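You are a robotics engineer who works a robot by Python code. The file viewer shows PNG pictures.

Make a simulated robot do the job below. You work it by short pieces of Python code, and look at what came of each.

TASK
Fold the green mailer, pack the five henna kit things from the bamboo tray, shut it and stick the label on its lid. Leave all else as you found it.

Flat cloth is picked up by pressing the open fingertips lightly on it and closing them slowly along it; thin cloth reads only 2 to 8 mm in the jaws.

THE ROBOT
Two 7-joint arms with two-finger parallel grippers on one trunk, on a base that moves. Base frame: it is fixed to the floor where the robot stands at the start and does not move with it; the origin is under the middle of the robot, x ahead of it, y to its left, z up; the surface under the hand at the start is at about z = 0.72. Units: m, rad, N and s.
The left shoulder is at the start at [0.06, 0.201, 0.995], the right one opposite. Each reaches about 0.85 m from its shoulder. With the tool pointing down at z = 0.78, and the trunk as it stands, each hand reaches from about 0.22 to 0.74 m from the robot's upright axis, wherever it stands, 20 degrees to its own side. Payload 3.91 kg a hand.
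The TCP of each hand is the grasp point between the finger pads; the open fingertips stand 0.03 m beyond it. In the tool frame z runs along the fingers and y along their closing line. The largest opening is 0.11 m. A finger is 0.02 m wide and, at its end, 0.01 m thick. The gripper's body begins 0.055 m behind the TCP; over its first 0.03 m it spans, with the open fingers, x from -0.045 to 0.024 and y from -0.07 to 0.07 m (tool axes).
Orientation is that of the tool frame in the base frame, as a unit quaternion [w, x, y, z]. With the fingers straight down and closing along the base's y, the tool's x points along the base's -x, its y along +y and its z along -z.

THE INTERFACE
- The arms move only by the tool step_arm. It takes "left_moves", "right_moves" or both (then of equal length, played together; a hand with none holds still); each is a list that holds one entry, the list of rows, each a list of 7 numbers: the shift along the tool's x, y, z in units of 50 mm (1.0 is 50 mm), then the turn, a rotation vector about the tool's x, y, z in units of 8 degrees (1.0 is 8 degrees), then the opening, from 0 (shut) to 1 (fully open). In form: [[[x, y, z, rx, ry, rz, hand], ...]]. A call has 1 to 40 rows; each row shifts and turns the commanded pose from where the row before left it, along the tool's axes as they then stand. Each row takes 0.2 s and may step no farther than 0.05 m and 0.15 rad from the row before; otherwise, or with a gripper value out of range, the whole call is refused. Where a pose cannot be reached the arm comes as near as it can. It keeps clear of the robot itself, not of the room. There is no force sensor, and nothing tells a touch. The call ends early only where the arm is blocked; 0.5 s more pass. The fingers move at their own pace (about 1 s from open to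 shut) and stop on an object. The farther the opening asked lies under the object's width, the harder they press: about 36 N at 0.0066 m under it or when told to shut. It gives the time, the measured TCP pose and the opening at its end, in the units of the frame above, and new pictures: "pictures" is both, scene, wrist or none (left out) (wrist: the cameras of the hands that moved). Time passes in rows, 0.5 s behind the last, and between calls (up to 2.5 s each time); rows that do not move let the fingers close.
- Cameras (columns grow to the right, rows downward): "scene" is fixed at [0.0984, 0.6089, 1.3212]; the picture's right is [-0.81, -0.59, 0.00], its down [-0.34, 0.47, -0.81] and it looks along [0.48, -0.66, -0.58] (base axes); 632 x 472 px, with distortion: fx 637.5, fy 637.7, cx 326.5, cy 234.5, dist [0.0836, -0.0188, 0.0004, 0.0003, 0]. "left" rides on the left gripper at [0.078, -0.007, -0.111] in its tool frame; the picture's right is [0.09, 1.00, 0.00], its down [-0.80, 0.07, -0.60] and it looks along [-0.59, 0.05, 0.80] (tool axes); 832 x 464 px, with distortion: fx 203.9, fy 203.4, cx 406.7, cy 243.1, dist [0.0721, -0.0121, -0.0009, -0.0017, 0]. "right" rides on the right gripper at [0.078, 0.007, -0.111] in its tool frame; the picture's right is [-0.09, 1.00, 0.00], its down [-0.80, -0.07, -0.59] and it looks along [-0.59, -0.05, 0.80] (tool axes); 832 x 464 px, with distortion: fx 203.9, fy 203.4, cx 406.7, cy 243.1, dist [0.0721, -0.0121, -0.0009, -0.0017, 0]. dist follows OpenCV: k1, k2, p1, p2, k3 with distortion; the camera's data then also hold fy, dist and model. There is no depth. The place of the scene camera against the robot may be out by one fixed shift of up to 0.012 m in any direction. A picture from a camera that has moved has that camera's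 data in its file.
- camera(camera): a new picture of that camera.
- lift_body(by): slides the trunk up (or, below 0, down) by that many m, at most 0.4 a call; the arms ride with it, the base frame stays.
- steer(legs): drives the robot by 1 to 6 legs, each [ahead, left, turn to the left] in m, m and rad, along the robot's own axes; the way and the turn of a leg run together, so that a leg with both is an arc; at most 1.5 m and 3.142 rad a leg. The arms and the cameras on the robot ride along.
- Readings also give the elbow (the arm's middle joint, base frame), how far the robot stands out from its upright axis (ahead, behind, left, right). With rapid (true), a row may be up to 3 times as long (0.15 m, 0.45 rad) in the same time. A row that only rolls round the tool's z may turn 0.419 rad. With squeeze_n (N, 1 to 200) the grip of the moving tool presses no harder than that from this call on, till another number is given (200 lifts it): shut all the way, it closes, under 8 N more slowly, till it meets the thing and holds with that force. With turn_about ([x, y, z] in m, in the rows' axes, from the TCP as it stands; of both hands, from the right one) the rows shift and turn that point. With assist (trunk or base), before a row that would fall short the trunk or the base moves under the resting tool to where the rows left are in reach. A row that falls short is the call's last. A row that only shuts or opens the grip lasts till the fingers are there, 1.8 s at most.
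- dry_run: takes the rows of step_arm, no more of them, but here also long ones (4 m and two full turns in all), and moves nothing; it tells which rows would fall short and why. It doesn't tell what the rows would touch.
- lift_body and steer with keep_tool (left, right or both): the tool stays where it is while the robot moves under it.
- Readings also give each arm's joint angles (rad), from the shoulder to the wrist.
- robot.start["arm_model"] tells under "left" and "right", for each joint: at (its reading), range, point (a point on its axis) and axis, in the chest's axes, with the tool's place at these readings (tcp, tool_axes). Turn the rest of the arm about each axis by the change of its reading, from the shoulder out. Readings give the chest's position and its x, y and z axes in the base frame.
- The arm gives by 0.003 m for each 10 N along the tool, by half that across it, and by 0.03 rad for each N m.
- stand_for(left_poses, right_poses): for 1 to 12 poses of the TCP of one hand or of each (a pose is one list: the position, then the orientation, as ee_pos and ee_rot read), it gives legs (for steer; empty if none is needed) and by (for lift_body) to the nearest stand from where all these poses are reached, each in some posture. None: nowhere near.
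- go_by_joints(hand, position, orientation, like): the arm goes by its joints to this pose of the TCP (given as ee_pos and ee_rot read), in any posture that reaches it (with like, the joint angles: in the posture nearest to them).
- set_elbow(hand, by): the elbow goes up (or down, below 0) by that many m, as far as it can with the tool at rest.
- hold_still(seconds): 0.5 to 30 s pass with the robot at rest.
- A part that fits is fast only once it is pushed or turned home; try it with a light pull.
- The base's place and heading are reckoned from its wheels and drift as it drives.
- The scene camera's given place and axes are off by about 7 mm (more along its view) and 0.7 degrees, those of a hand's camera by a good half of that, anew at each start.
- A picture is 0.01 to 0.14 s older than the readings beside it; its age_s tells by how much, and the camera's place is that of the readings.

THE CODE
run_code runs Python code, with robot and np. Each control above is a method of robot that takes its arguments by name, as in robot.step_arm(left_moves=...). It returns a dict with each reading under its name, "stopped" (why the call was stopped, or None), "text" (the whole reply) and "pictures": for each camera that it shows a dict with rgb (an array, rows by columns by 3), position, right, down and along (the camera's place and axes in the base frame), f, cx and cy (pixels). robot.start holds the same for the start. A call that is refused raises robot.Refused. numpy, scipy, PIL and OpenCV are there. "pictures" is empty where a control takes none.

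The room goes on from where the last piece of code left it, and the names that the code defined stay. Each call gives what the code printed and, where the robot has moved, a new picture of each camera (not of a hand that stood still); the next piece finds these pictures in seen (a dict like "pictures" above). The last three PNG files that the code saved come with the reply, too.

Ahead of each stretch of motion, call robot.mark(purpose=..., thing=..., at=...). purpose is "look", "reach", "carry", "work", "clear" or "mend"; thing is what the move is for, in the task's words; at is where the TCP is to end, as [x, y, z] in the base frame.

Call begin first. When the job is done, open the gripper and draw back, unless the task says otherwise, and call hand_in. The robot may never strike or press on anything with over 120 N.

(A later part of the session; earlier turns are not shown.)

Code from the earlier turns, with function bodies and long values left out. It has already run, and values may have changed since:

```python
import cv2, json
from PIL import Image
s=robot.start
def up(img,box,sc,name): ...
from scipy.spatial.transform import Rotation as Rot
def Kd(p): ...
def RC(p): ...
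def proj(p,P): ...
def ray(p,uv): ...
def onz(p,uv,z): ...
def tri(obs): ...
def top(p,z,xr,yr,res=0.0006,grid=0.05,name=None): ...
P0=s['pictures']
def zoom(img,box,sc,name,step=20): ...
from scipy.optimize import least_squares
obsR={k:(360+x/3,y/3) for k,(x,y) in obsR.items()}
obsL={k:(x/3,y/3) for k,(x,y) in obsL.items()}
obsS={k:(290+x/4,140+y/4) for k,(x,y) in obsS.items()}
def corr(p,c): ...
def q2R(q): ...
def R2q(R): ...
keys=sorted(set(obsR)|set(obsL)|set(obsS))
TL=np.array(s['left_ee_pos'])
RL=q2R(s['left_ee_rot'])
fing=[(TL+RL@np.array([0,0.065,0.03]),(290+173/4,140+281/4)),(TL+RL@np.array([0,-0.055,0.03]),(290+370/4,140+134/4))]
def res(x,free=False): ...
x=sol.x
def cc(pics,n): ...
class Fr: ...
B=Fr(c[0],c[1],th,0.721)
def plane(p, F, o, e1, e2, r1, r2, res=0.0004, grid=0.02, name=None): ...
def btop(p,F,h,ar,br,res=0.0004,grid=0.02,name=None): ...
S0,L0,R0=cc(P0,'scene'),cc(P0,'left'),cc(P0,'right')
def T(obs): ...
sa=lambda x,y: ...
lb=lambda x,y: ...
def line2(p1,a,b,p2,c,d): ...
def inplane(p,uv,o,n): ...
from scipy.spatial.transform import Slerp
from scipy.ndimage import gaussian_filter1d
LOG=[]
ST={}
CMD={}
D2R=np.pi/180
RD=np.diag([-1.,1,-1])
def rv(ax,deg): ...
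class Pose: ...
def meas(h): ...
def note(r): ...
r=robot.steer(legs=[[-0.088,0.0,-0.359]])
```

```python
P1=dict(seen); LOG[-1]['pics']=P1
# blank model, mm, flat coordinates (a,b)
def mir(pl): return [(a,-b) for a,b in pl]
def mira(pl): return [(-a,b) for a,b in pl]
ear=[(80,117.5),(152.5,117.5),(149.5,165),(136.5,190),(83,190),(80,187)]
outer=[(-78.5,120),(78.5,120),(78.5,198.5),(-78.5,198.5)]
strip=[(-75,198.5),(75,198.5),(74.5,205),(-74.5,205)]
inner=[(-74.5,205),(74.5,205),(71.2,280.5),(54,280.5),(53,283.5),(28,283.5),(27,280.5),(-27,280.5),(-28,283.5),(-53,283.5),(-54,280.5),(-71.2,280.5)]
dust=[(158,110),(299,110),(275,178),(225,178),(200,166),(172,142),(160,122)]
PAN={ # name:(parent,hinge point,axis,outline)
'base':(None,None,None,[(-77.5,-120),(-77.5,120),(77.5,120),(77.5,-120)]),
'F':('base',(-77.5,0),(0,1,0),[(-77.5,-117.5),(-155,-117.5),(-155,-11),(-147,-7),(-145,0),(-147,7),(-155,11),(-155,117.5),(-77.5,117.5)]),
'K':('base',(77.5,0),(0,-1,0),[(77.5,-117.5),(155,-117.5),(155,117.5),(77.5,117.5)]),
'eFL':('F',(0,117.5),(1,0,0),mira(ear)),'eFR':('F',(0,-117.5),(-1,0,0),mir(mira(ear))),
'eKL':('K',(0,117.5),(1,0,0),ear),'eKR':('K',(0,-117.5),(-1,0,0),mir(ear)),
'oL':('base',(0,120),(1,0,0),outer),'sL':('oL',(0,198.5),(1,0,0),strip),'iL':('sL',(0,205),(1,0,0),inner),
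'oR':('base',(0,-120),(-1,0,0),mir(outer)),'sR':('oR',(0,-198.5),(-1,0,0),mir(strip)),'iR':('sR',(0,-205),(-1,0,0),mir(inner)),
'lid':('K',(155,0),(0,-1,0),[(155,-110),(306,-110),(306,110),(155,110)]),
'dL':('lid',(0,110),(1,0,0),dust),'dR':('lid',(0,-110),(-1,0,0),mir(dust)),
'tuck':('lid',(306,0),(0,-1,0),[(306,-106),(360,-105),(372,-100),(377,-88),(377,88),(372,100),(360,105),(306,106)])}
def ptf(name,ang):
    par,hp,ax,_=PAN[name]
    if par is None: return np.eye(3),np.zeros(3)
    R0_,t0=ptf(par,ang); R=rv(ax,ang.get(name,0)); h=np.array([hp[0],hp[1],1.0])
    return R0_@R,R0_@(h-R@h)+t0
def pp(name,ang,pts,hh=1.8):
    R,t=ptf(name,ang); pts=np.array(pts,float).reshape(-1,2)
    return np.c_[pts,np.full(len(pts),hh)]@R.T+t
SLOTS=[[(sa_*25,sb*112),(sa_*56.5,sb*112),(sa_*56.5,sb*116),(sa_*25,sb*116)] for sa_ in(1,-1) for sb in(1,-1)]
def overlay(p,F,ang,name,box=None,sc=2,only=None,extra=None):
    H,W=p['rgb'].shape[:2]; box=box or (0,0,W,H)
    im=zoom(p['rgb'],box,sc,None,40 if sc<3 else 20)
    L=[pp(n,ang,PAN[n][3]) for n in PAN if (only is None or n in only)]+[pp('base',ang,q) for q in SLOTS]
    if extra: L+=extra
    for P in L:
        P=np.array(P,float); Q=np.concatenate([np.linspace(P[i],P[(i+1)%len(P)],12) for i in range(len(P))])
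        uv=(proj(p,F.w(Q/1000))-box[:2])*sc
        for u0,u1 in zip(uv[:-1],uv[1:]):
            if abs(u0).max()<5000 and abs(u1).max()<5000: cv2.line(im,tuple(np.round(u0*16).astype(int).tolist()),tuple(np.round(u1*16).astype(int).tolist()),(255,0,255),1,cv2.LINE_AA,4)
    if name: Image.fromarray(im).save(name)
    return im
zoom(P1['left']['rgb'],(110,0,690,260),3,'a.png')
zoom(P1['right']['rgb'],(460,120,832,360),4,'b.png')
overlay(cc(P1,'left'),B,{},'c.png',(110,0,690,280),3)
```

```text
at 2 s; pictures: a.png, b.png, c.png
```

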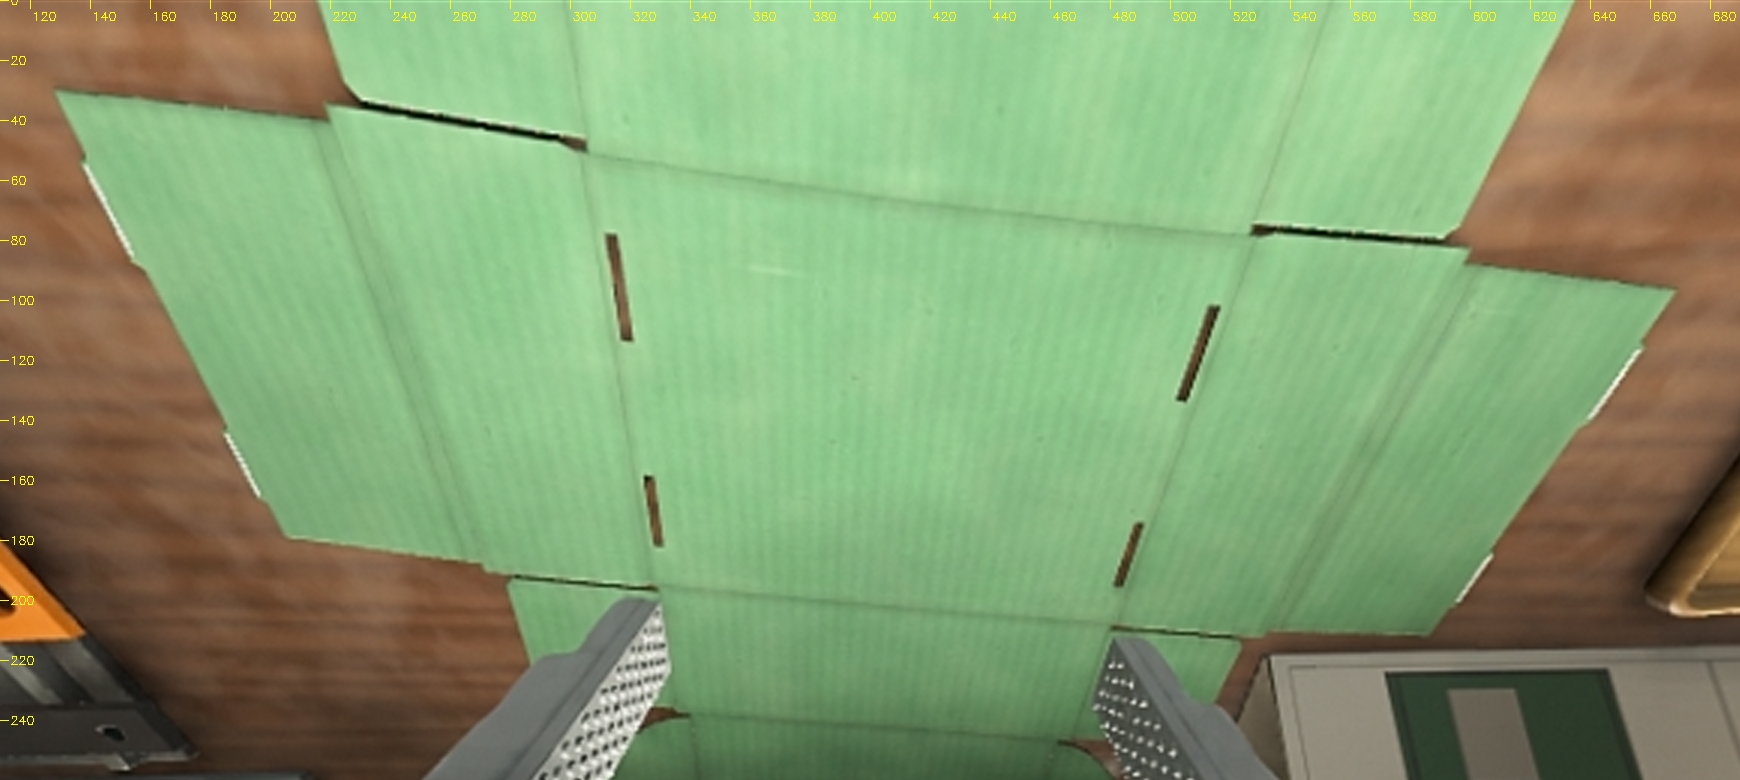

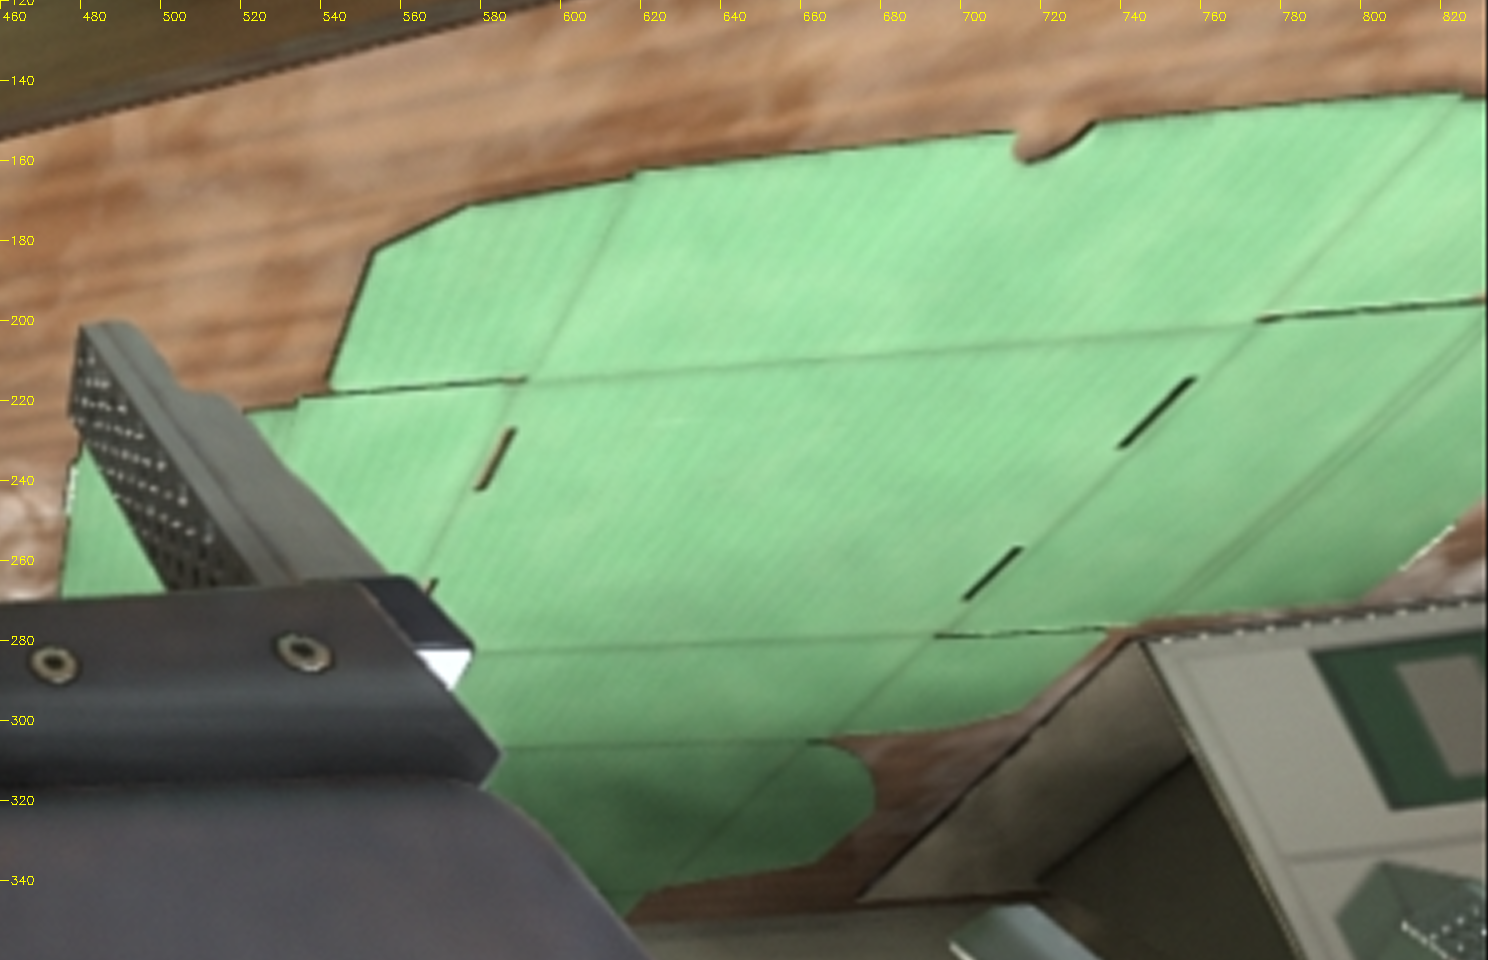

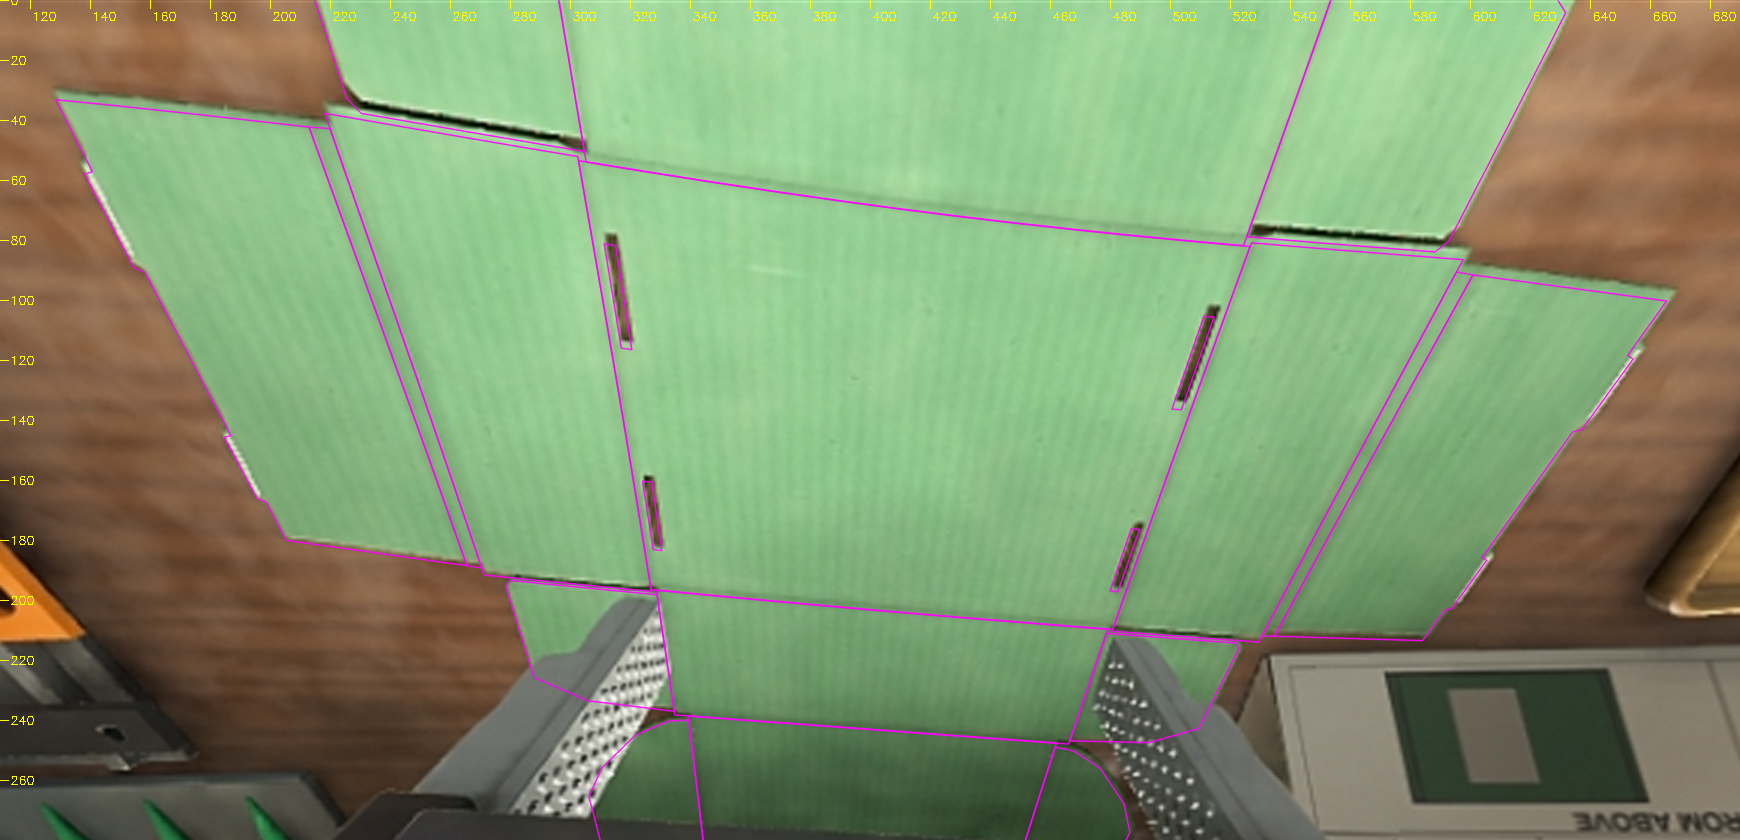

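```python
obsL1=dict(sRFf=(611,234),sRFb=(627,341),sRBf=(648,476),sRBb=(658,546),sLFf=(1214,306),sLFb=(1181,401),sLBf=(1139,523),sLBb=(1118,586),cRF=(586,146),cLF=(1253,230),cRB=(658,588),cLB=(1112,627),iRf=(54,89),iRb=(287,537),iLf=(1677,290),iLb=(1429,635),lR=(690,715),lL=(1058,742))
obsL1={k:(110+x/3,y/3) for k,(x,y) in obsL1.items()}
obsR1=dict(sRFf=(513,428),sRFb=(479,490),sRBf=(435,580),sLFf=(1192,378),sLFb=(1120,448),sLBf=(1018,548),sLBb=(965,600),cRF=(527,379),cLF=(1257,321),cLB=(934,637),nR=(1016,132),nL=(1095,122),fwL=(1462,94),lL=(808,741))
obsR1={k:(460+x/4,120+y/4) for k,(x,y) in obsR1.items()}
VIEWS=[('right',P0['right'],obsR,0),('left',P0['left'],obsL,0),('scene',P0['scene'],obsS,1),('left',P1['left'],obsL1,1),('right',P1['right'],obsR1,1)]
names=['right','left','scene']
TL1=meas('left'); TR1=meas('right')
for h,Tm in(('left',TL1),('right',TR1)):
    for t in [(0.01,-0.055,0.03),(-0.01,-0.055,0.03),(0.01,0.055,0.03),(-0.01,0.055,0.03)]:
        print(h,t,proj(P1[h],Tm.pt(t)),proj(cc(P1,h),Tm.pt(t)))
def drift(X,d):  # new frame -> old frame
    return X@Rot.from_euler('z',d[2]).as_matrix().T+np.array([d[0],d[1],0])
def res(x):
    cs={n:x[6*i:6*i+6] for i,n in enumerate(names)}; zt=x[18]; d=x[19:22]; X=x[22:].reshape(-1,3); r=[]
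    for n,p,ob,new in VIEWS:
        idx=[keys.index(k) for k in ob]; Xi=X[idx] if new else drift(X[idx],d)
        r+=list(((proj(corr(p,cs[n]),Xi)-np.array(list(ob.values())))/0.5).ravel())
    for n in names:
        sp,sr=(0.008,0.008) if n=='scene' else (0.003,0.005)
        r+=list(cs[n][:3]/sp)+list(cs[n][3:]/sr)
    p=corr(P0['scene'],cs['scene'])
    for P,uv in fing: r+=list((proj(p,drift(P,-d))-uv)/1.0)
    r+=list((X[:,2]-zt)/0.0005); r.append((zt-0.722)/0.006); r+=list(d/[0.003,0.003,0.008])
    return np.array(r)
x0=np.r_[x[:19],0,0,0,x[19:]]
sol=least_squares(res,x0); x1=sol.x; print(sol.cost,x1[:18].reshape(3,6),x1[18:22])
zoom(P1['left']['rgb'],(280,180,540,280),6,'a.png',10)
zoom(P1['right']['rgb'],(280,180,540,280),6,'b.png',10)
zoom(P1['scene']['rgb'],(440,90,570,200),8,'c.png',10)
```

```text
left (0.01, -0.055, 0.03) [334.3889 196.6454] [331.8712 199.6459]
left (-0.01, -0.055, 0.03) [337.6774 220.2582] [335.4435 223.4843]
left (0.01, 0.055, 0.03) [480.5859 208.6453] [481.172  211.6302]
left (-0.01, 0.055, 0.03) [473.0549 230.5149] [473.5136 233.7148]
right (0.01, -0.055, 0.03) [331.9337 209.3406] [332.6896 208.7749]
right (-0.01, -0.055, 0.03) [339.4991 231.1946] [340.1551 230.5107]
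right (0.01, 0.055, 0.03) [477.6619 197.7822] [476.8445 196.8751]
right (-0.01, 0.055, 0.03) [474.4824 221.1941] [473.8291 220.157 ]
44.664894744559355 [[ 0.0003  0.0008 -0.0015 -0.0039 -0.0001 -0.0024]
 [ 0.001  -0.0027  0.0037 -0.0004  0.003  -0.0024]
 [-0.0027 -0.0103 -0.0073 -0.0081  0.0112  0.0082]] [ 0.7227  0.0014 -0.0007 -0.0019]
at 2 s; pictures: a.png, b.png, c.png
```

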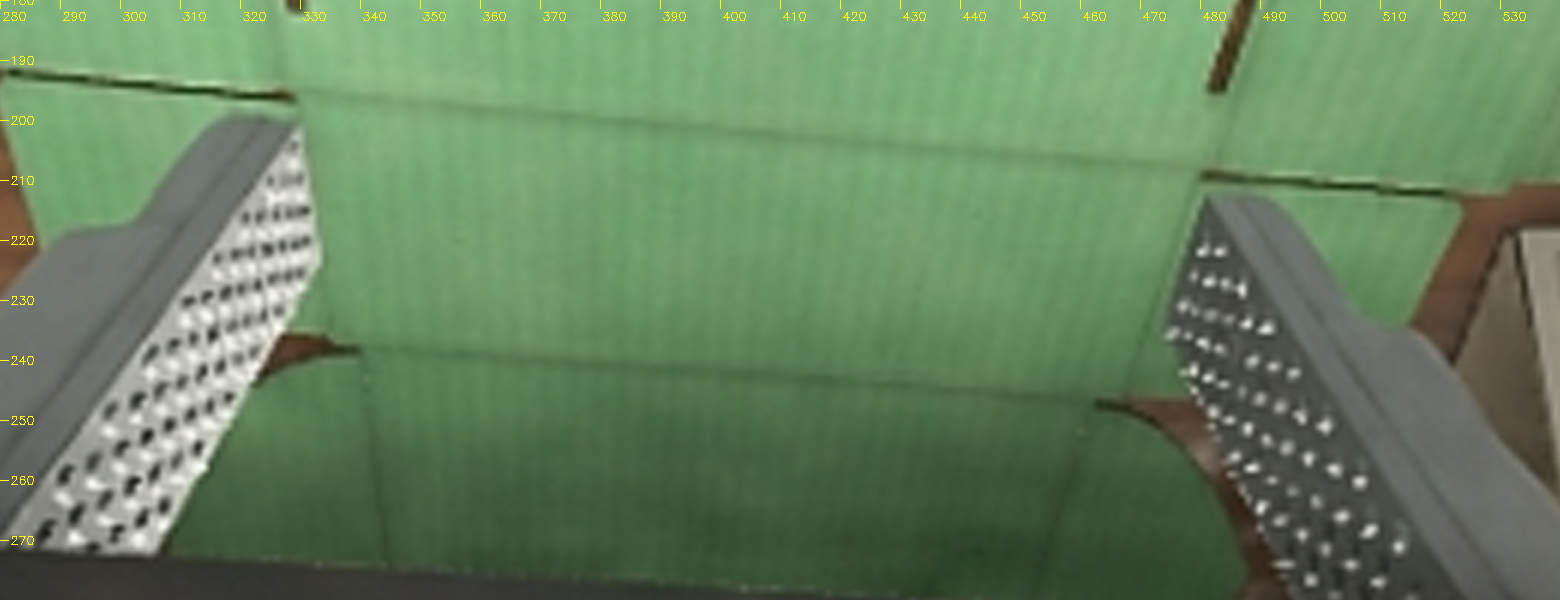

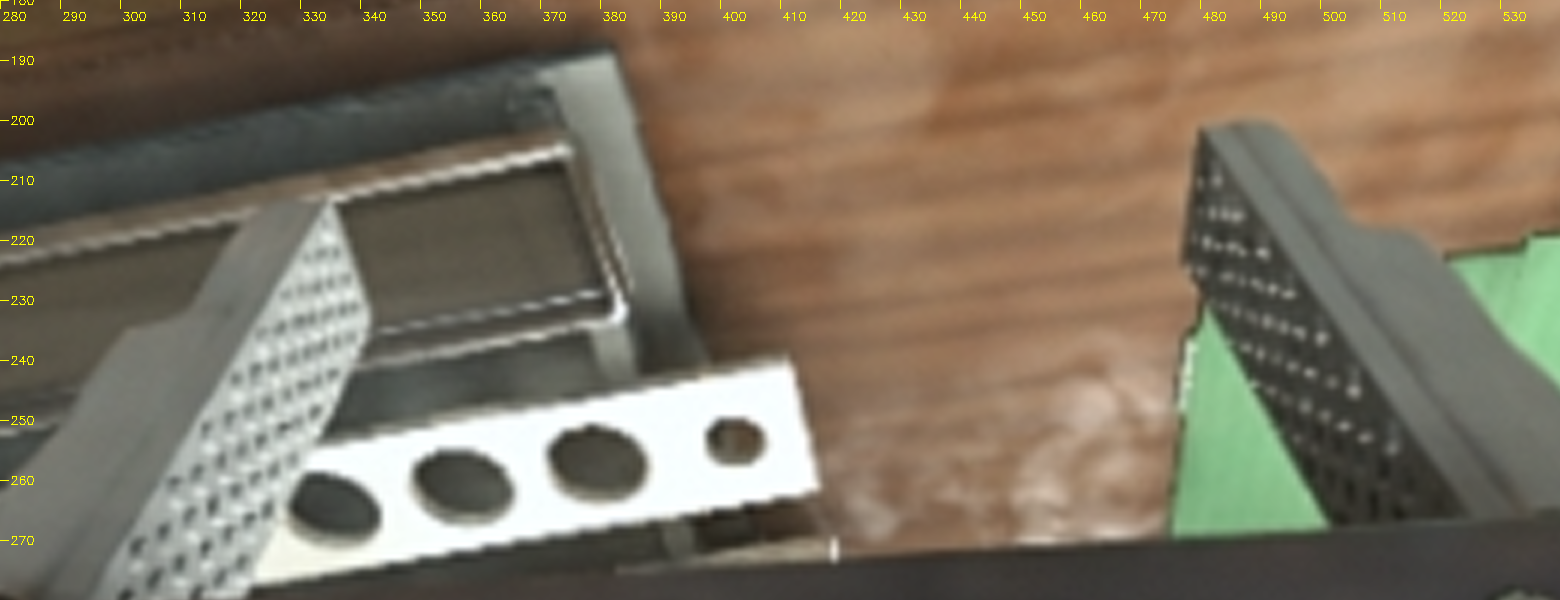

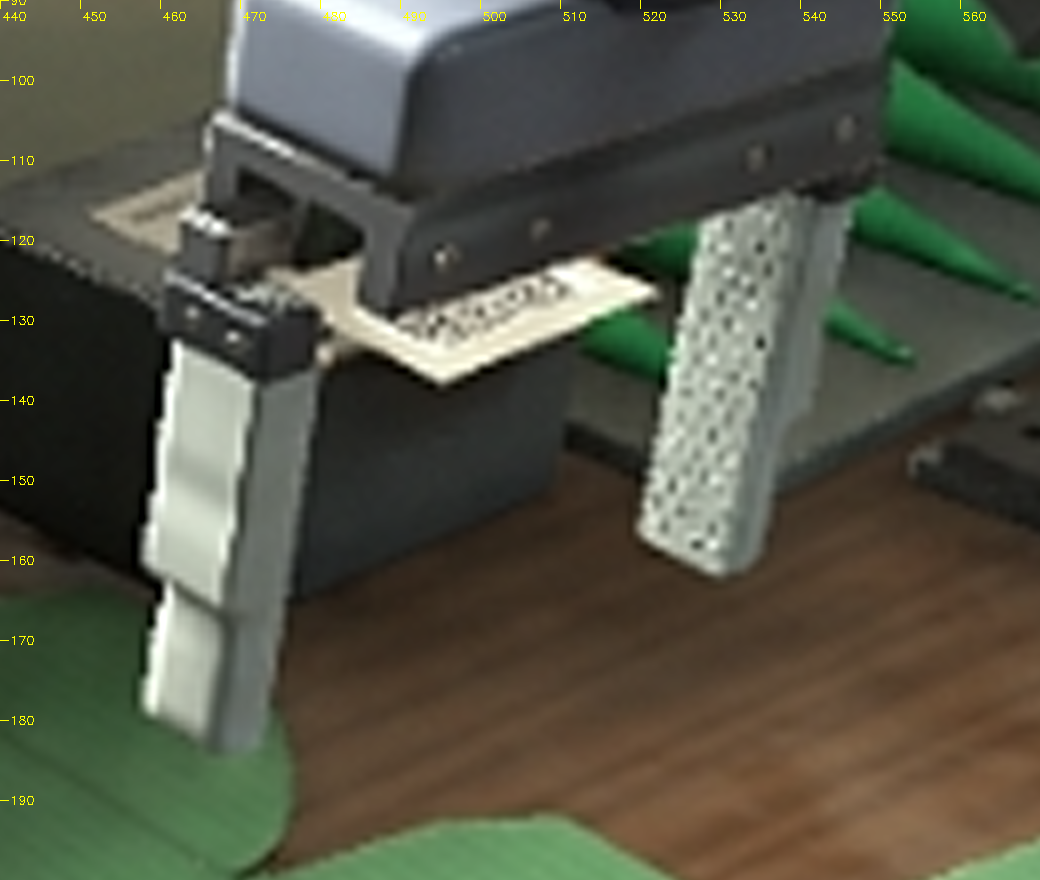

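```python
FT={'left':[(330,199.5),(333.8,223.5),(481,212.3),(474,236)],'right':[(335.3,213),(342,233),(479.8,201),(477,224.5)]}
fs1=[((-0.01,-0.055,0.03),(440+637/8,90+535/8)),((0.01,-0.055,0.03),(440+722/8,90+577/8)),((-0.01,0.065,0.03),(440+143/8,90+712/8)),((0.01,0.065,0.03),(440+214/8,90+752/8))]
def res2(x):
    r=list(res(x[3:])); g=x[:3]; cs={n:x[3+6*i:9+6*i] for i,n in enumerate(names)}
    for h,Tm in(('left',TL1),('right',TR1)):
        for (sx,sy),uv in zip([(1,-1),(-1,-1),(1,1),(-1,1)],FT[h]):
            r+=list((proj(corr(P1[h],cs[h]),Tm.pt((sx*(0.01+g[0]),sy*(0.055+g[1]),0.03+g[2])))-uv)/0.7)
    for t,uv in fs1: r+=list((proj(corr(P1['scene'],cs['scene']),TL1.pt(t))-uv)/1.0)
    r+=list(g/0.001); return np.array(r)
sol=least_squares(res2,np.r_[0,0,0,x1]); x2=sol.x; print(sol.cost,x2[:3],x2[3:21].reshape(3,6),x2[21:25])
CAL={n:x2[3+6*i:9+6*i].copy() for i,n in enumerate(names)}
XB=dict(zip(keys,x2[25:].reshape(-1,3)))
c=(XB['cLB']+XB['cLF']+XB['cRB']+XB['cRF'])/4
d=(XB['iLf']+XB['iLb']-XB['iRf']-XB['iRb']); th=np.arctan2(d[1],d[0])-np.pi/2
B=Fr(c[0],c[1],th,x2[21]-0.0018); B0=B; print(B)
for k in ['cLB','cRF','fwL','nL','nR','iLf','iRb','lL']: print(k,B.l(XB[k])*1000)

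def ori(yaw,la=0,lb=0,F=None):
    "tool down, yawed about h; hand leans la deg toward +a and lb deg toward +b"
    F=F or B; m=np.hypot(la,lb)
    Lm=np.eye(3) if m<1e-9 else rv((-lb,la,0),m)
    return F.R@Lm@rv((0,0,1),yaw)@RD
def at(pt,R,w,tip=(0,0,30),F=None):
    "pose whose tool point tip (mm) is at pt (mm, box frame); w mm"
    F=F or B; return Pose(F.w(np.array(pt,float)/1000)-R@np.array(tip,float)/1000,R,w/1000)
def dense(ps,v,wv,rnd=0,gv=0.02):
    P=[];Q=[];W=[]
    for A,C in zip(ps[:-1],ps[1:]):
        dr=Rot.from_matrix(A.R.T@C.R).as_rotvec()
        n=max(1,int(np.ceil(20*max(np.linalg.norm(C.p-A.p)/v,np.linalg.norm(dr)/wv,abs(C.w-A.w)/gv))))
        for t in np.arange(n)/n:
            P.append(A.p+t*(C.p-A.p)); Q.append(Rot.from_matrix(A.R@Rot.from_rotvec(t*dr).as_matrix()).as_quat()); W.append(A.w+t*(C.w-A.w))
    P.append(ps[-1].p); Q.append(Rot.from_matrix(ps[-1].R).as_quat()); W.append(ps[-1].w)
    P=np.array(P);Q=np.array(Q);W=np.array(W)
    for i in range(1,len(Q)):
        if Q[i]@Q[i-1]<0: Q[i]*=-1
    if rnd and len(P)>4:
        def sm(A):
            k=min(len(A)-1,int(rnd*80)); E=np.concatenate([2*A[0]-A[k:0:-1],A,2*A[-1]-A[-2:-k-2:-1]])
            o=gaussian_filter1d(E,rnd*20,axis=0)[k:-k]; o[0]=A[0]; o[-1]=A[-1]; return o
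        P=sm(P);Q=sm(Q)
    Rr=Rot.from_quat(Q)
    cst=np.maximum.reduce([np.linalg.norm(np.diff(P,axis=0),axis=1)/v,(Rr[:-1].inv()*Rr[1:]).magnitude()/wv,abs(np.diff(W))/gv])+1e-9
    return P,Rr,W,np.r_[0,np.cumsum(cst)]
def sample(D,n,ease):
    P,Rr,W,S=D; t=np.arange(1,n+1)/n
    if ease and n>3:
        e=min(0.3,2/n); tt=np.linspace(0,1,400); vv=np.minimum(1,np.minimum(tt,1-tt)/e+0.15); ss=np.cumsum(vv); ss=(ss-ss[0])/(ss[-1]-ss[0]); t=np.interp(t,tt,ss)
    u=np.clip(t*S[-1],0,S[-1]); Rs=Slerp(S,Rr)(u).as_matrix()
    return [Pose([np.interp(x,S,P[:,j]) for j in range(3)],R,np.interp(x,S,W)) for x,R in zip(u,Rs)]
def path(ps,v=35,wv=7.5,rnd=0,ease=True,n=None,gv=25):
    D=dense(ps,v/1000,wv*D2R,rnd,gv/1000); m=int(np.ceil(D[3][-1]+(1.6 if ease and D[3][-1]>2 else 0)))
    return sample(D,max(m,n or 1),ease)
def rows(A,ps):
    out=[]
    for C in ps:
        out.append([float(v) for v in list(A.R.T@(C.p-A.p)/0.05)+list(Rot.from_matrix(A.R.T@C.R).as_rotvec()/(8*D2R))+[min(1,max(0,C.w/0.11))]]); A=C
    return out
def _pad(l,r):
    n=max(len(l or []),len(r or []))
    f=lambda q:None if not q else list(q)+[q[-1]]*(n-len(q))
    return f(l),f(r),n
def dry(l=None,r=None):
    l,r,n=_pad(l,r); k=int(np.ceil(n/40)); kw={}
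    idx=sorted(set(list(range(k-1,n,k))+[n-1]))[-40:]
    if l: kw['left_moves']=[rows(CMD['left'],[l[i] for i in idx])]
    if r: kw['right_moves']=[rows(CMD['right'],[r[i] for i in idx])]
    print('dry(%d rows):'%n,robot.dry_run(**kw)['text'])
def report():
    for h in('left','right'):
        m=meas(h);c=CMD[h]
        print(h,'tcp',np.round(B.l(m.p)*1000,1),'err',np.round((m.p-c.p)@B.R*1000,1),'rot err',np.round(Rot.from_matrix(m.R@c.R.T).as_rotvec()@B.R/D2R,2),'w %.1f/%.1f'%(m.w*1000,c.w*1000),ST[h+'_joint angles'])
def go(l=None,r=None,pics='none',quiet=False,**kw):
    l,r,n=_pad(l,r)
    for i in range(0,n,40):
        a={}
        if l: a['left_moves']=[rows(CMD['left'],l[i:i+40])]
        if r: a['right_moves']=[rows(CMD['right'],r[i:i+40])]
        res_=robot.step_arm(pictures=pics if i+40>=n else 'none',**a,**kw)
        if l: CMD['left']=l[i:i+40][-1]
        if r: CMD['right']=r[i:i+40][-1]
        note(res_)
        if res_['stopped']: print(res_['text']); break
    if not quiet: print('t',ST['time'],'rows',n); report()
    return res_
def mark(purpose,thing,pose): robot.mark(purpose=purpose,thing=thing,at=[round(float(v),4) for v in pose.p])
for h in('left','right'): CMD[h]=meas(h); CMD[h].w=0.11
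# first reach
Lpin=at((-10,48,1.8),ori(0),110)
RF=ori(90,-2.5); print('tool axes in box',B.R.T@RF)
Rpre=at((-163,-95,12),RF,110,tip=(0,55,30))
pr=path([CMD['right'],Rpre.sh((0,-10,50)),Rpre],rnd=0.8); pl=path([CMD['left'],Lpin.sh((0,0,50)),Lpin.sh((0,0,10))],rnd=0.8,n=len(pr))
dry(pl,pr)
```

```text
56.35108715881657 [ 0.0001  0.0006 -0.0001] [[-0.0021 -0.0013 -0.0026 -0.0031 -0.0004 -0.0019]
 [ 0.0016 -0.0031  0.0035 -0.0026  0.0026 -0.0014]
 [-0.0023 -0.0081 -0.014  -0.0083  0.0132  0.0078]] [ 0.7205  0.0005 -0.0019 -0.0024]
Fr(0.3734,-0.1672,-20.48deg,0.7187)
cLB [ 79.8245 119.0114   1.6261]
cRF [ -79.6966 -118.7723    1.7505]
fwL [-156.0623  117.1012    1.6153]
nL [-156.1521    9.9547    1.5431]
nR [-156.3099  -12.7103    1.9222]
iLf [-71.8391 282.692    1.4522]
iRb [  71.6929 -282.0722    1.8015]
lL [158.3182 110.8178   1.6533]
tool axes in box [[-0.     -0.999   0.0436]
 [-1.      0.      0.    ]
 [-0.     -0.0436 -0.999 ]]
dry(15 rows): every row is in reach
at 2 s; pictures: scene
```

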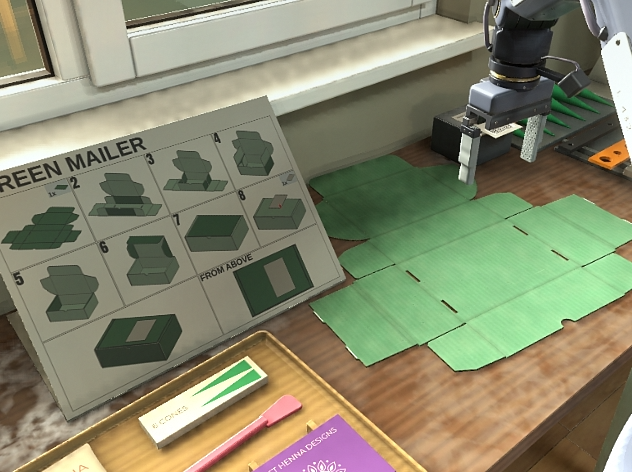

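```python
mark('reach','green mailer front wall',Rpre)
r=go(pl,pr)
```

```text
t 5.8 rows 15
left tcp [-9.8 48.4 43. ] err [0.2 0.4 1.2] rot err [ 0.02 -0.11 -0.14] w 110.2/110.0 [-0.426, 1.002, -0.134, 1.592, -0.339, 0.696, 0.614]
right tcp [-109.5  -93.    46.9] err [-0.1  2.   2.5] rot err [ 0.13 -0.11  0.44] w 110.1/110.0 [-0.147, 0.77, 0.129, 2.082, -0.963, 0.545, -0.438]
at 6 s; pictures: scene, right, left
```

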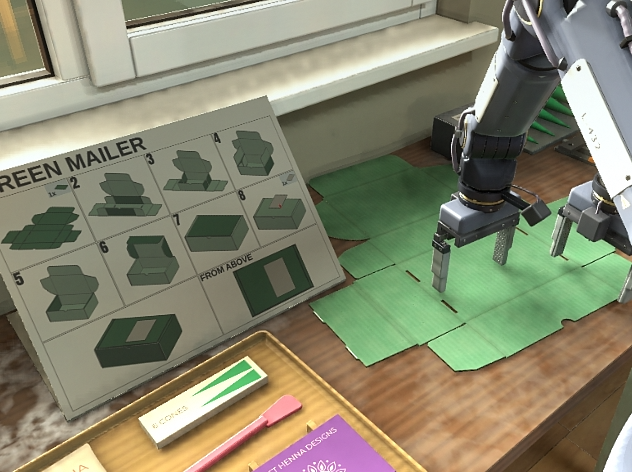

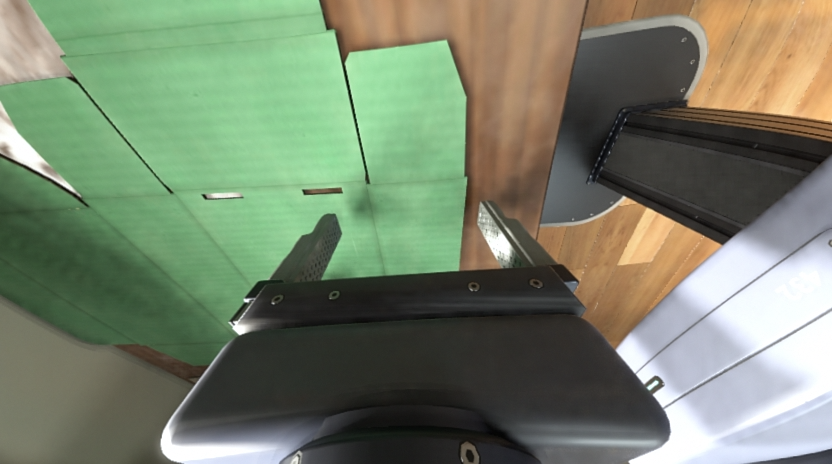

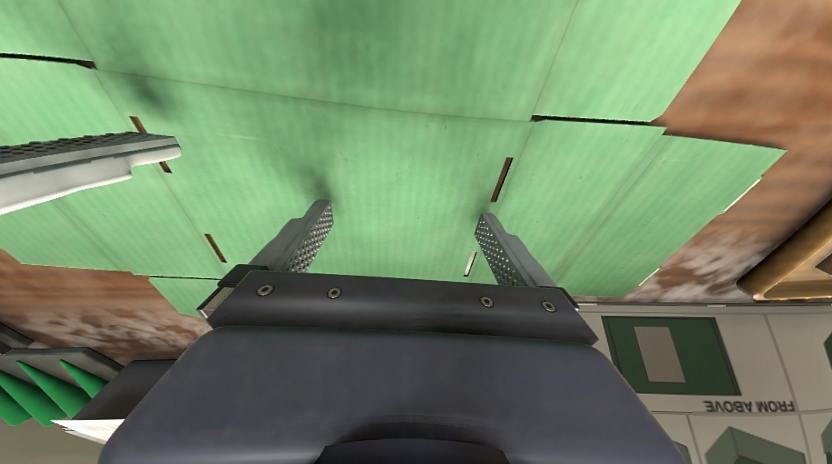

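```python
P2=dict(seen)
CT={}
for h in('left','right'):
    Rt=q2R(s[h+'_ee_rot']); CT[h]=(Rt.T@(P0[h]['position']-np.array(s[h+'_ee_pos'])),Rt.T@RC(P0[h]).T)
def campose(p,h):
    Rt=RC(p).T@CT[h][1].T; return Pose(p['position']-Rt@CT[h][0],Rt,ST[h+'_width'])
def now(pics=None):
    pics=pics or seen
    for h in('left','right'):
        if h in pics:
            m=campose(pics[h],h); c=CMD[h]
            print(h,'settled tcp',np.round(B.l(m.p)*1000,1),'err',np.round((m.p-c.p)@B.R*1000,1),np.round(Rot.from_matrix(m.R@c.R.T).as_rotvec()@B.R/D2R,2))
now()
print({k:v for k,v in ST.items() if 'chest' in k or 'trunk' in k or 'robot' in k})
overlay(cc(P2,'right'),B,{},'a.png',(0,0,560,280),3)
zoom(P2['right']['rgb'],(0,0,560,280),3,'b.png')
zoom(P2['left']['rgb'],(0,0,832,310),2,'c.png')
```

```text
left settled tcp [-8.9 49.  40.7] err [ 1.1  1.  -1.1] [-0.17 -0.07 -0.24]
right settled tcp [-109.9  -91.7   47.2] err [-0.5  3.3  2.9] [ 0.18 -0.17  0.18]
{'trunk travel left (down, up)': [-0.439, 0.151], 'robot x, y, heading': [-0.0888, 0.0156, -0.345], 'chest position': [-0.0851, 0.0145, 0.9945], 'chest axes': [[0.9388, -0.3443, -0.0023], [0.3443, 0.9388, 0.0003], [0.002, -0.0011, 1.0]]}
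at 6 s; pictures: a.png, b.png, c.png
```

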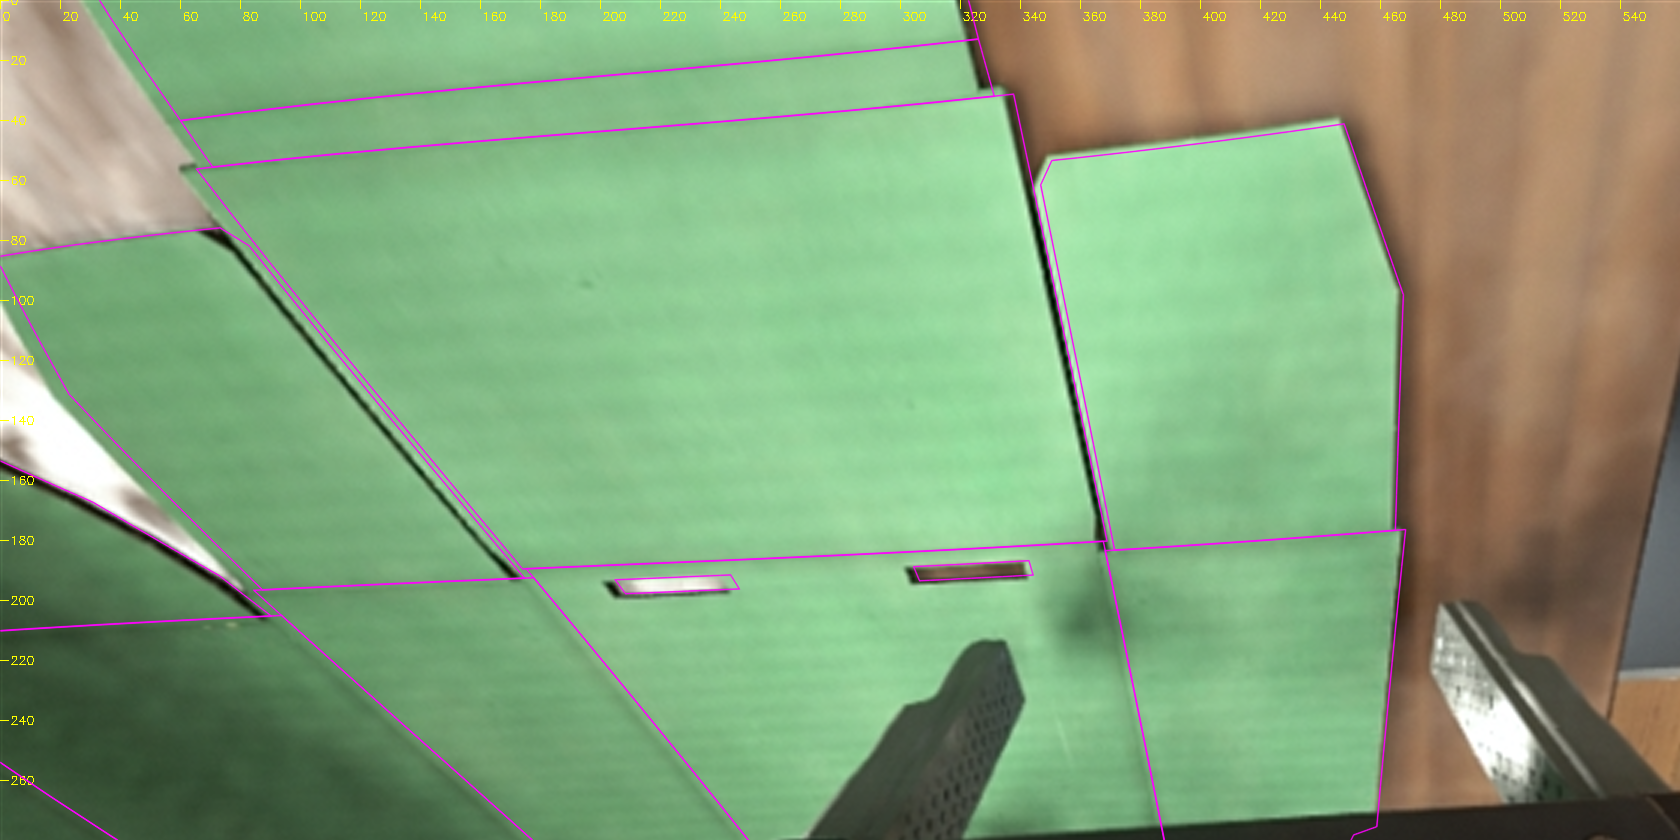

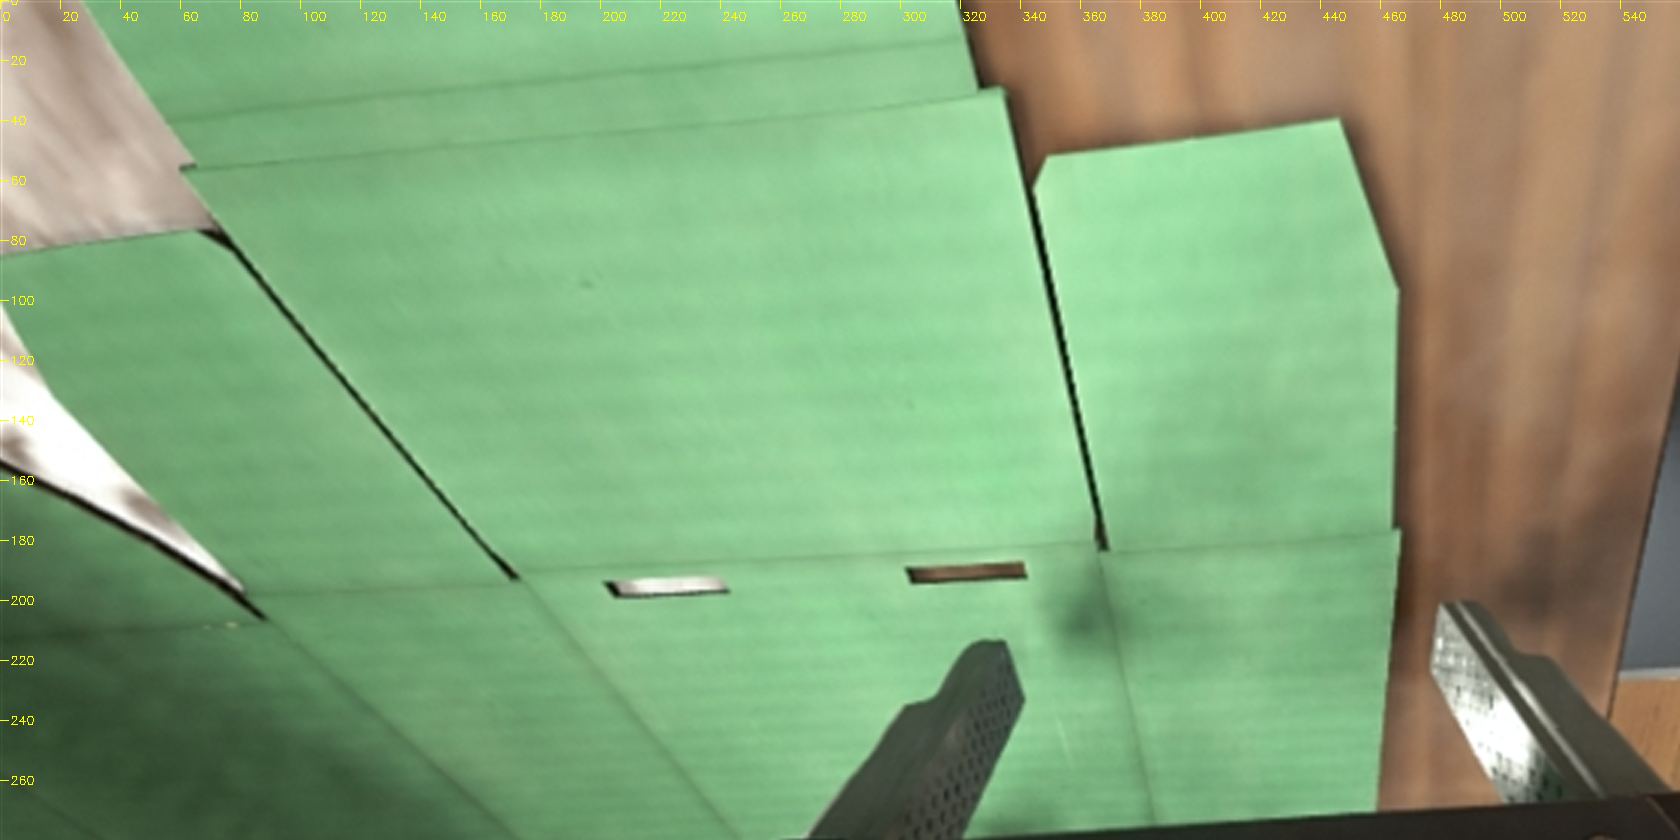

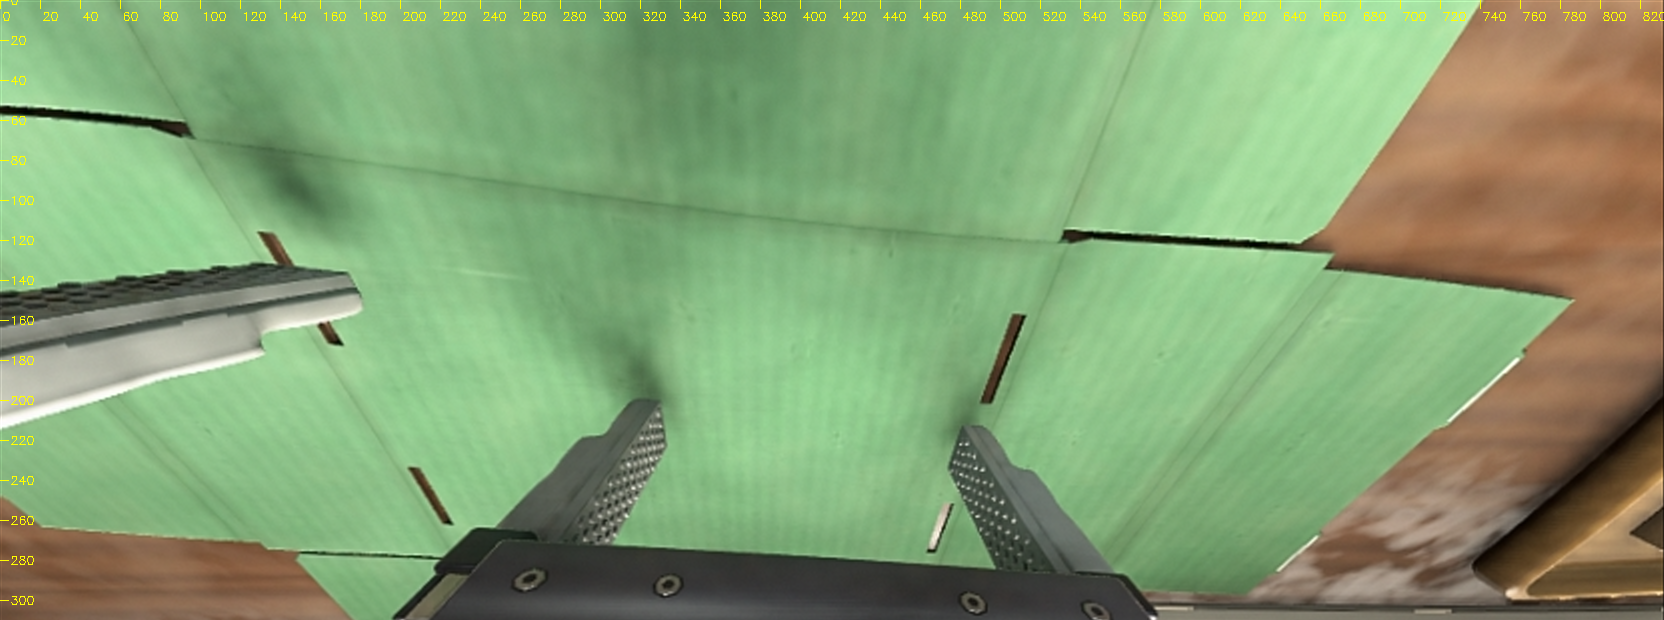

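```python
obsR2={k:(x/3,y/3) for k,(x,y) in dict(cRF=(1104,549),cRB=(517,579),sRFf=(1025,570),sRFb=(907,576),sRBf=(725,584),sRBb=(610,590),lR=(266,617)).items()}
obsL2={k:(x/2,y/2) for k,(x,y) in dict(cRF=(190,130),cLF=(1062,236),sRFf=(265,232),sRFb=(336,346),sRBf=(413,467),sRBb=(448,525),sLFf=(1019,314),sLFb=(986,403),sLBf=(951,503),sLBb=(931,552),iLf=(1575,299),iLb=(1248,594),iRb=(42,526)).items()}
VIEWS=VIEWS[:5]+[('right',P2['right'],obsR2,1),('left',P2['left'],obsL2,1)]
NV=len(VIEWS)
def res3(x):
    g=x[:3]; cs={n:x[3+6*i:9+6*i] for i,n in enumerate(names)}; zt=x[21]; d=x[22:25]; e=x[25:25+6*NV].reshape(NV,6); X=x[25+6*NV:].reshape(-1,3); r=[]
    for (n,p,ob,new),ev in zip(VIEWS,e):
        idx=[keys.index(k) for k in ob]; Xi=X[idx] if new else drift(X[idx],d)
        r+=list(((proj(corr(p,cs[n]+ev),Xi)-np.array(list(ob.values())))/0.5).ravel())
    r+=list((e/[0.0007,0.0007,0.0007,0.002,0.002,0.002]).ravel())
    for n in names:
        sp,sr=(0.008,0.008) if n=='scene' else (0.003,0.005)
        r+=list(cs[n][:3]/sp)+list(cs[n][3:]/sr)
    p=corr(P0['scene'],cs['scene']+e[2])
    for P,uv in fing: r+=list((proj(p,drift(P,-d))-uv)/1.0)
    for t,uv in fs1: r+=list((proj(p,TL1.pt(t))-uv)/1.0)
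    r+=list((X[:,2]-zt)/0.0004); r+=list(d/[0.003,0.003,0.008])
    for h,Tm in(('left',TL1),('right',TR1)):
        for (sx,sy),uv in zip([(1,-1),(-1,-1),(1,1),(-1,1)],FT[h]):
            r+=list((proj(corr(P1[h],cs[h]),Tm.pt((sx*(0.01+g[0]),sy*(0.055+g[1]),0.03+g[2])))-uv)/0.7)
    r+=list(g/0.001); return np.array(r)
sol=least_squares(res3,np.r_[x2[:25],np.zeros(6*NV),x2[25:]],loss='soft_l1'); x3=sol.x; print(sol.cost,x3[:3],x3[3:21].reshape(3,6),x3[21:25]); EV=x3[25:25+6*NV].reshape(NV,6); print(EV)
CAL={n:x3[3+6*i:9+6*i].copy() for i,n in enumerate(names)}; CAL['scene']+=EV[2]
XB=dict(zip(keys,x3[25+6*NV:].reshape(-1,3)))
c=(XB['cLB']+XB['cLF']+XB['cRB']+XB['cRF'])/4
d=(XB['iLf']+XB['iLb']-XB['iRf']-XB['iRb']); th=np.arctan2(d[1],d[0])-np.pi/2
B=Fr(c[0],c[1],th,x3[21]-0.0018); B0=B; print(B)
for k in ['cLB','cRF','fwL','nL','nR','iLf','iRb','lL']: print(k,B.l(XB[k])*1000)
print(B.l(onz(corr(P2['right'],CAL['right']+EV[5]),[(1400/3,528/3),(1376/3,810/3),(1339/3,118/3),(1003/3,87/3),(179/3,168/3),(978/3,42/3)],x3[21]))*1000)
now()
```

```text
42.16544456671507 [-0.      0.0005 -0.0004] [[-0.0019 -0.0012 -0.0027 -0.0036  0.0003 -0.0024]
 [ 0.0015 -0.0026  0.0034 -0.0025  0.0015 -0.    ]
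 [-0.001  -0.006  -0.0111 -0.0101  0.0138  0.0075]] [ 0.7209  0.0011 -0.0014 -0.0044]
[[ 0.0001  0.0006  0.0001  0.001  -0.     -0.0008]
 [-0.     -0.0004  0.0001 -0.0002  0.0005 -0.0006]
 [-0.     -0.     -0.     -0.0004  0.0004  0.0003]
 [ 0.0002 -0.      0.0004  0.0008 -0.0003  0.0002]
 [-0.      0.     -0.0002 -0.0007 -0.0007  0.    ]
 [ 0.0013 -0.0004 -0.0001 -0.0005 -0.0004 -0.0002]
 [-0.0005  0.0004 -0.0005 -0.0008  0.0005 -0.0003]]
Fr(0.3739,-0.1669,-20.35deg,0.7191)
cLB [ 79.6588 118.5986   1.6916]
cRF [ -79.5203 -118.2995    1.263 ]
fwL [-155.7464  117.5584    1.6324]
nL [-155.9454   10.6313    1.4492]
nR [-156.1623  -11.9563    1.7403]
iLf [-71.7175 281.9697   1.709 ]
iRb [  71.4519 -281.9906    1.87  ]
lL [158.0674 110.2622   1.6789]
[[-155.7926 -118.4184    1.8   ]
 [-156.1484  -20.0133    1.8   ]
 [-138.0302 -191.0811    1.8   ]
 [ -79.5674 -199.8798    1.8   ]
 [  78.5725 -199.8294    1.8   ]
 [ -76.9967 -205.1242    1.8   ]]
left settled tcp [-9.2 48.6 40.3] err [ 1.1  1.  -1.1] [-0.17 -0.07 -0.24]
right settled tcp [-110.5  -91.9   46.8] err [-0.5  3.3  2.9] [ 0.18 -0.17  0.18]
at 6 s; pictures: none, as the robot has not moved
```

```python
def sync(h,d,rot=None):
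    CMD[h]=Pose(CMD[h].p+B.R@np.array(d,float)/1000,(Rot.from_rotvec(B.R@np.array(rot)*D2R).as_matrix() if rot is not None else np.eye(3))@CMD[h].R,CMD[h].w)
sync('left',(0.6,0.7,0),(-0.07,-0.09,-0.19)); sync('right',(-0.3,2.6,2.7),(0.15,-0.14,0.3))
Lpin=at((-10,48,-1.0),ori(0),110)
RF=ori(90,-2.5)
Rdn=at((-161,-93,-0.3),RF,110,tip=(0,55,30))
mark('reach','green mailer front wall',Rdn)
r=go(path([CMD['left'],Lpin],v=4),path([CMD['right'],Rdn],v=4))
```

```text
t 7.6 rows 6
left tcp [-10.8  45.8  34.2] err [-0.8 -2.2  5.2] rot err [-0.09 -0.13  0.32] w 110.2/110.0 [-0.424, 1.025, -0.14, 1.585, -0.337, 0.682, 0.625]
right tcp [-108.6  -94.1   33.7] err [-1.2 -1.1  1.6] rot err [ 0.09  0.21 -0.26] w 110.0/110.0 [-0.147, 0.81, 0.108, 2.066, -0.983, 0.522, -0.426]
at 8 s; pictures: scene, right, left
```

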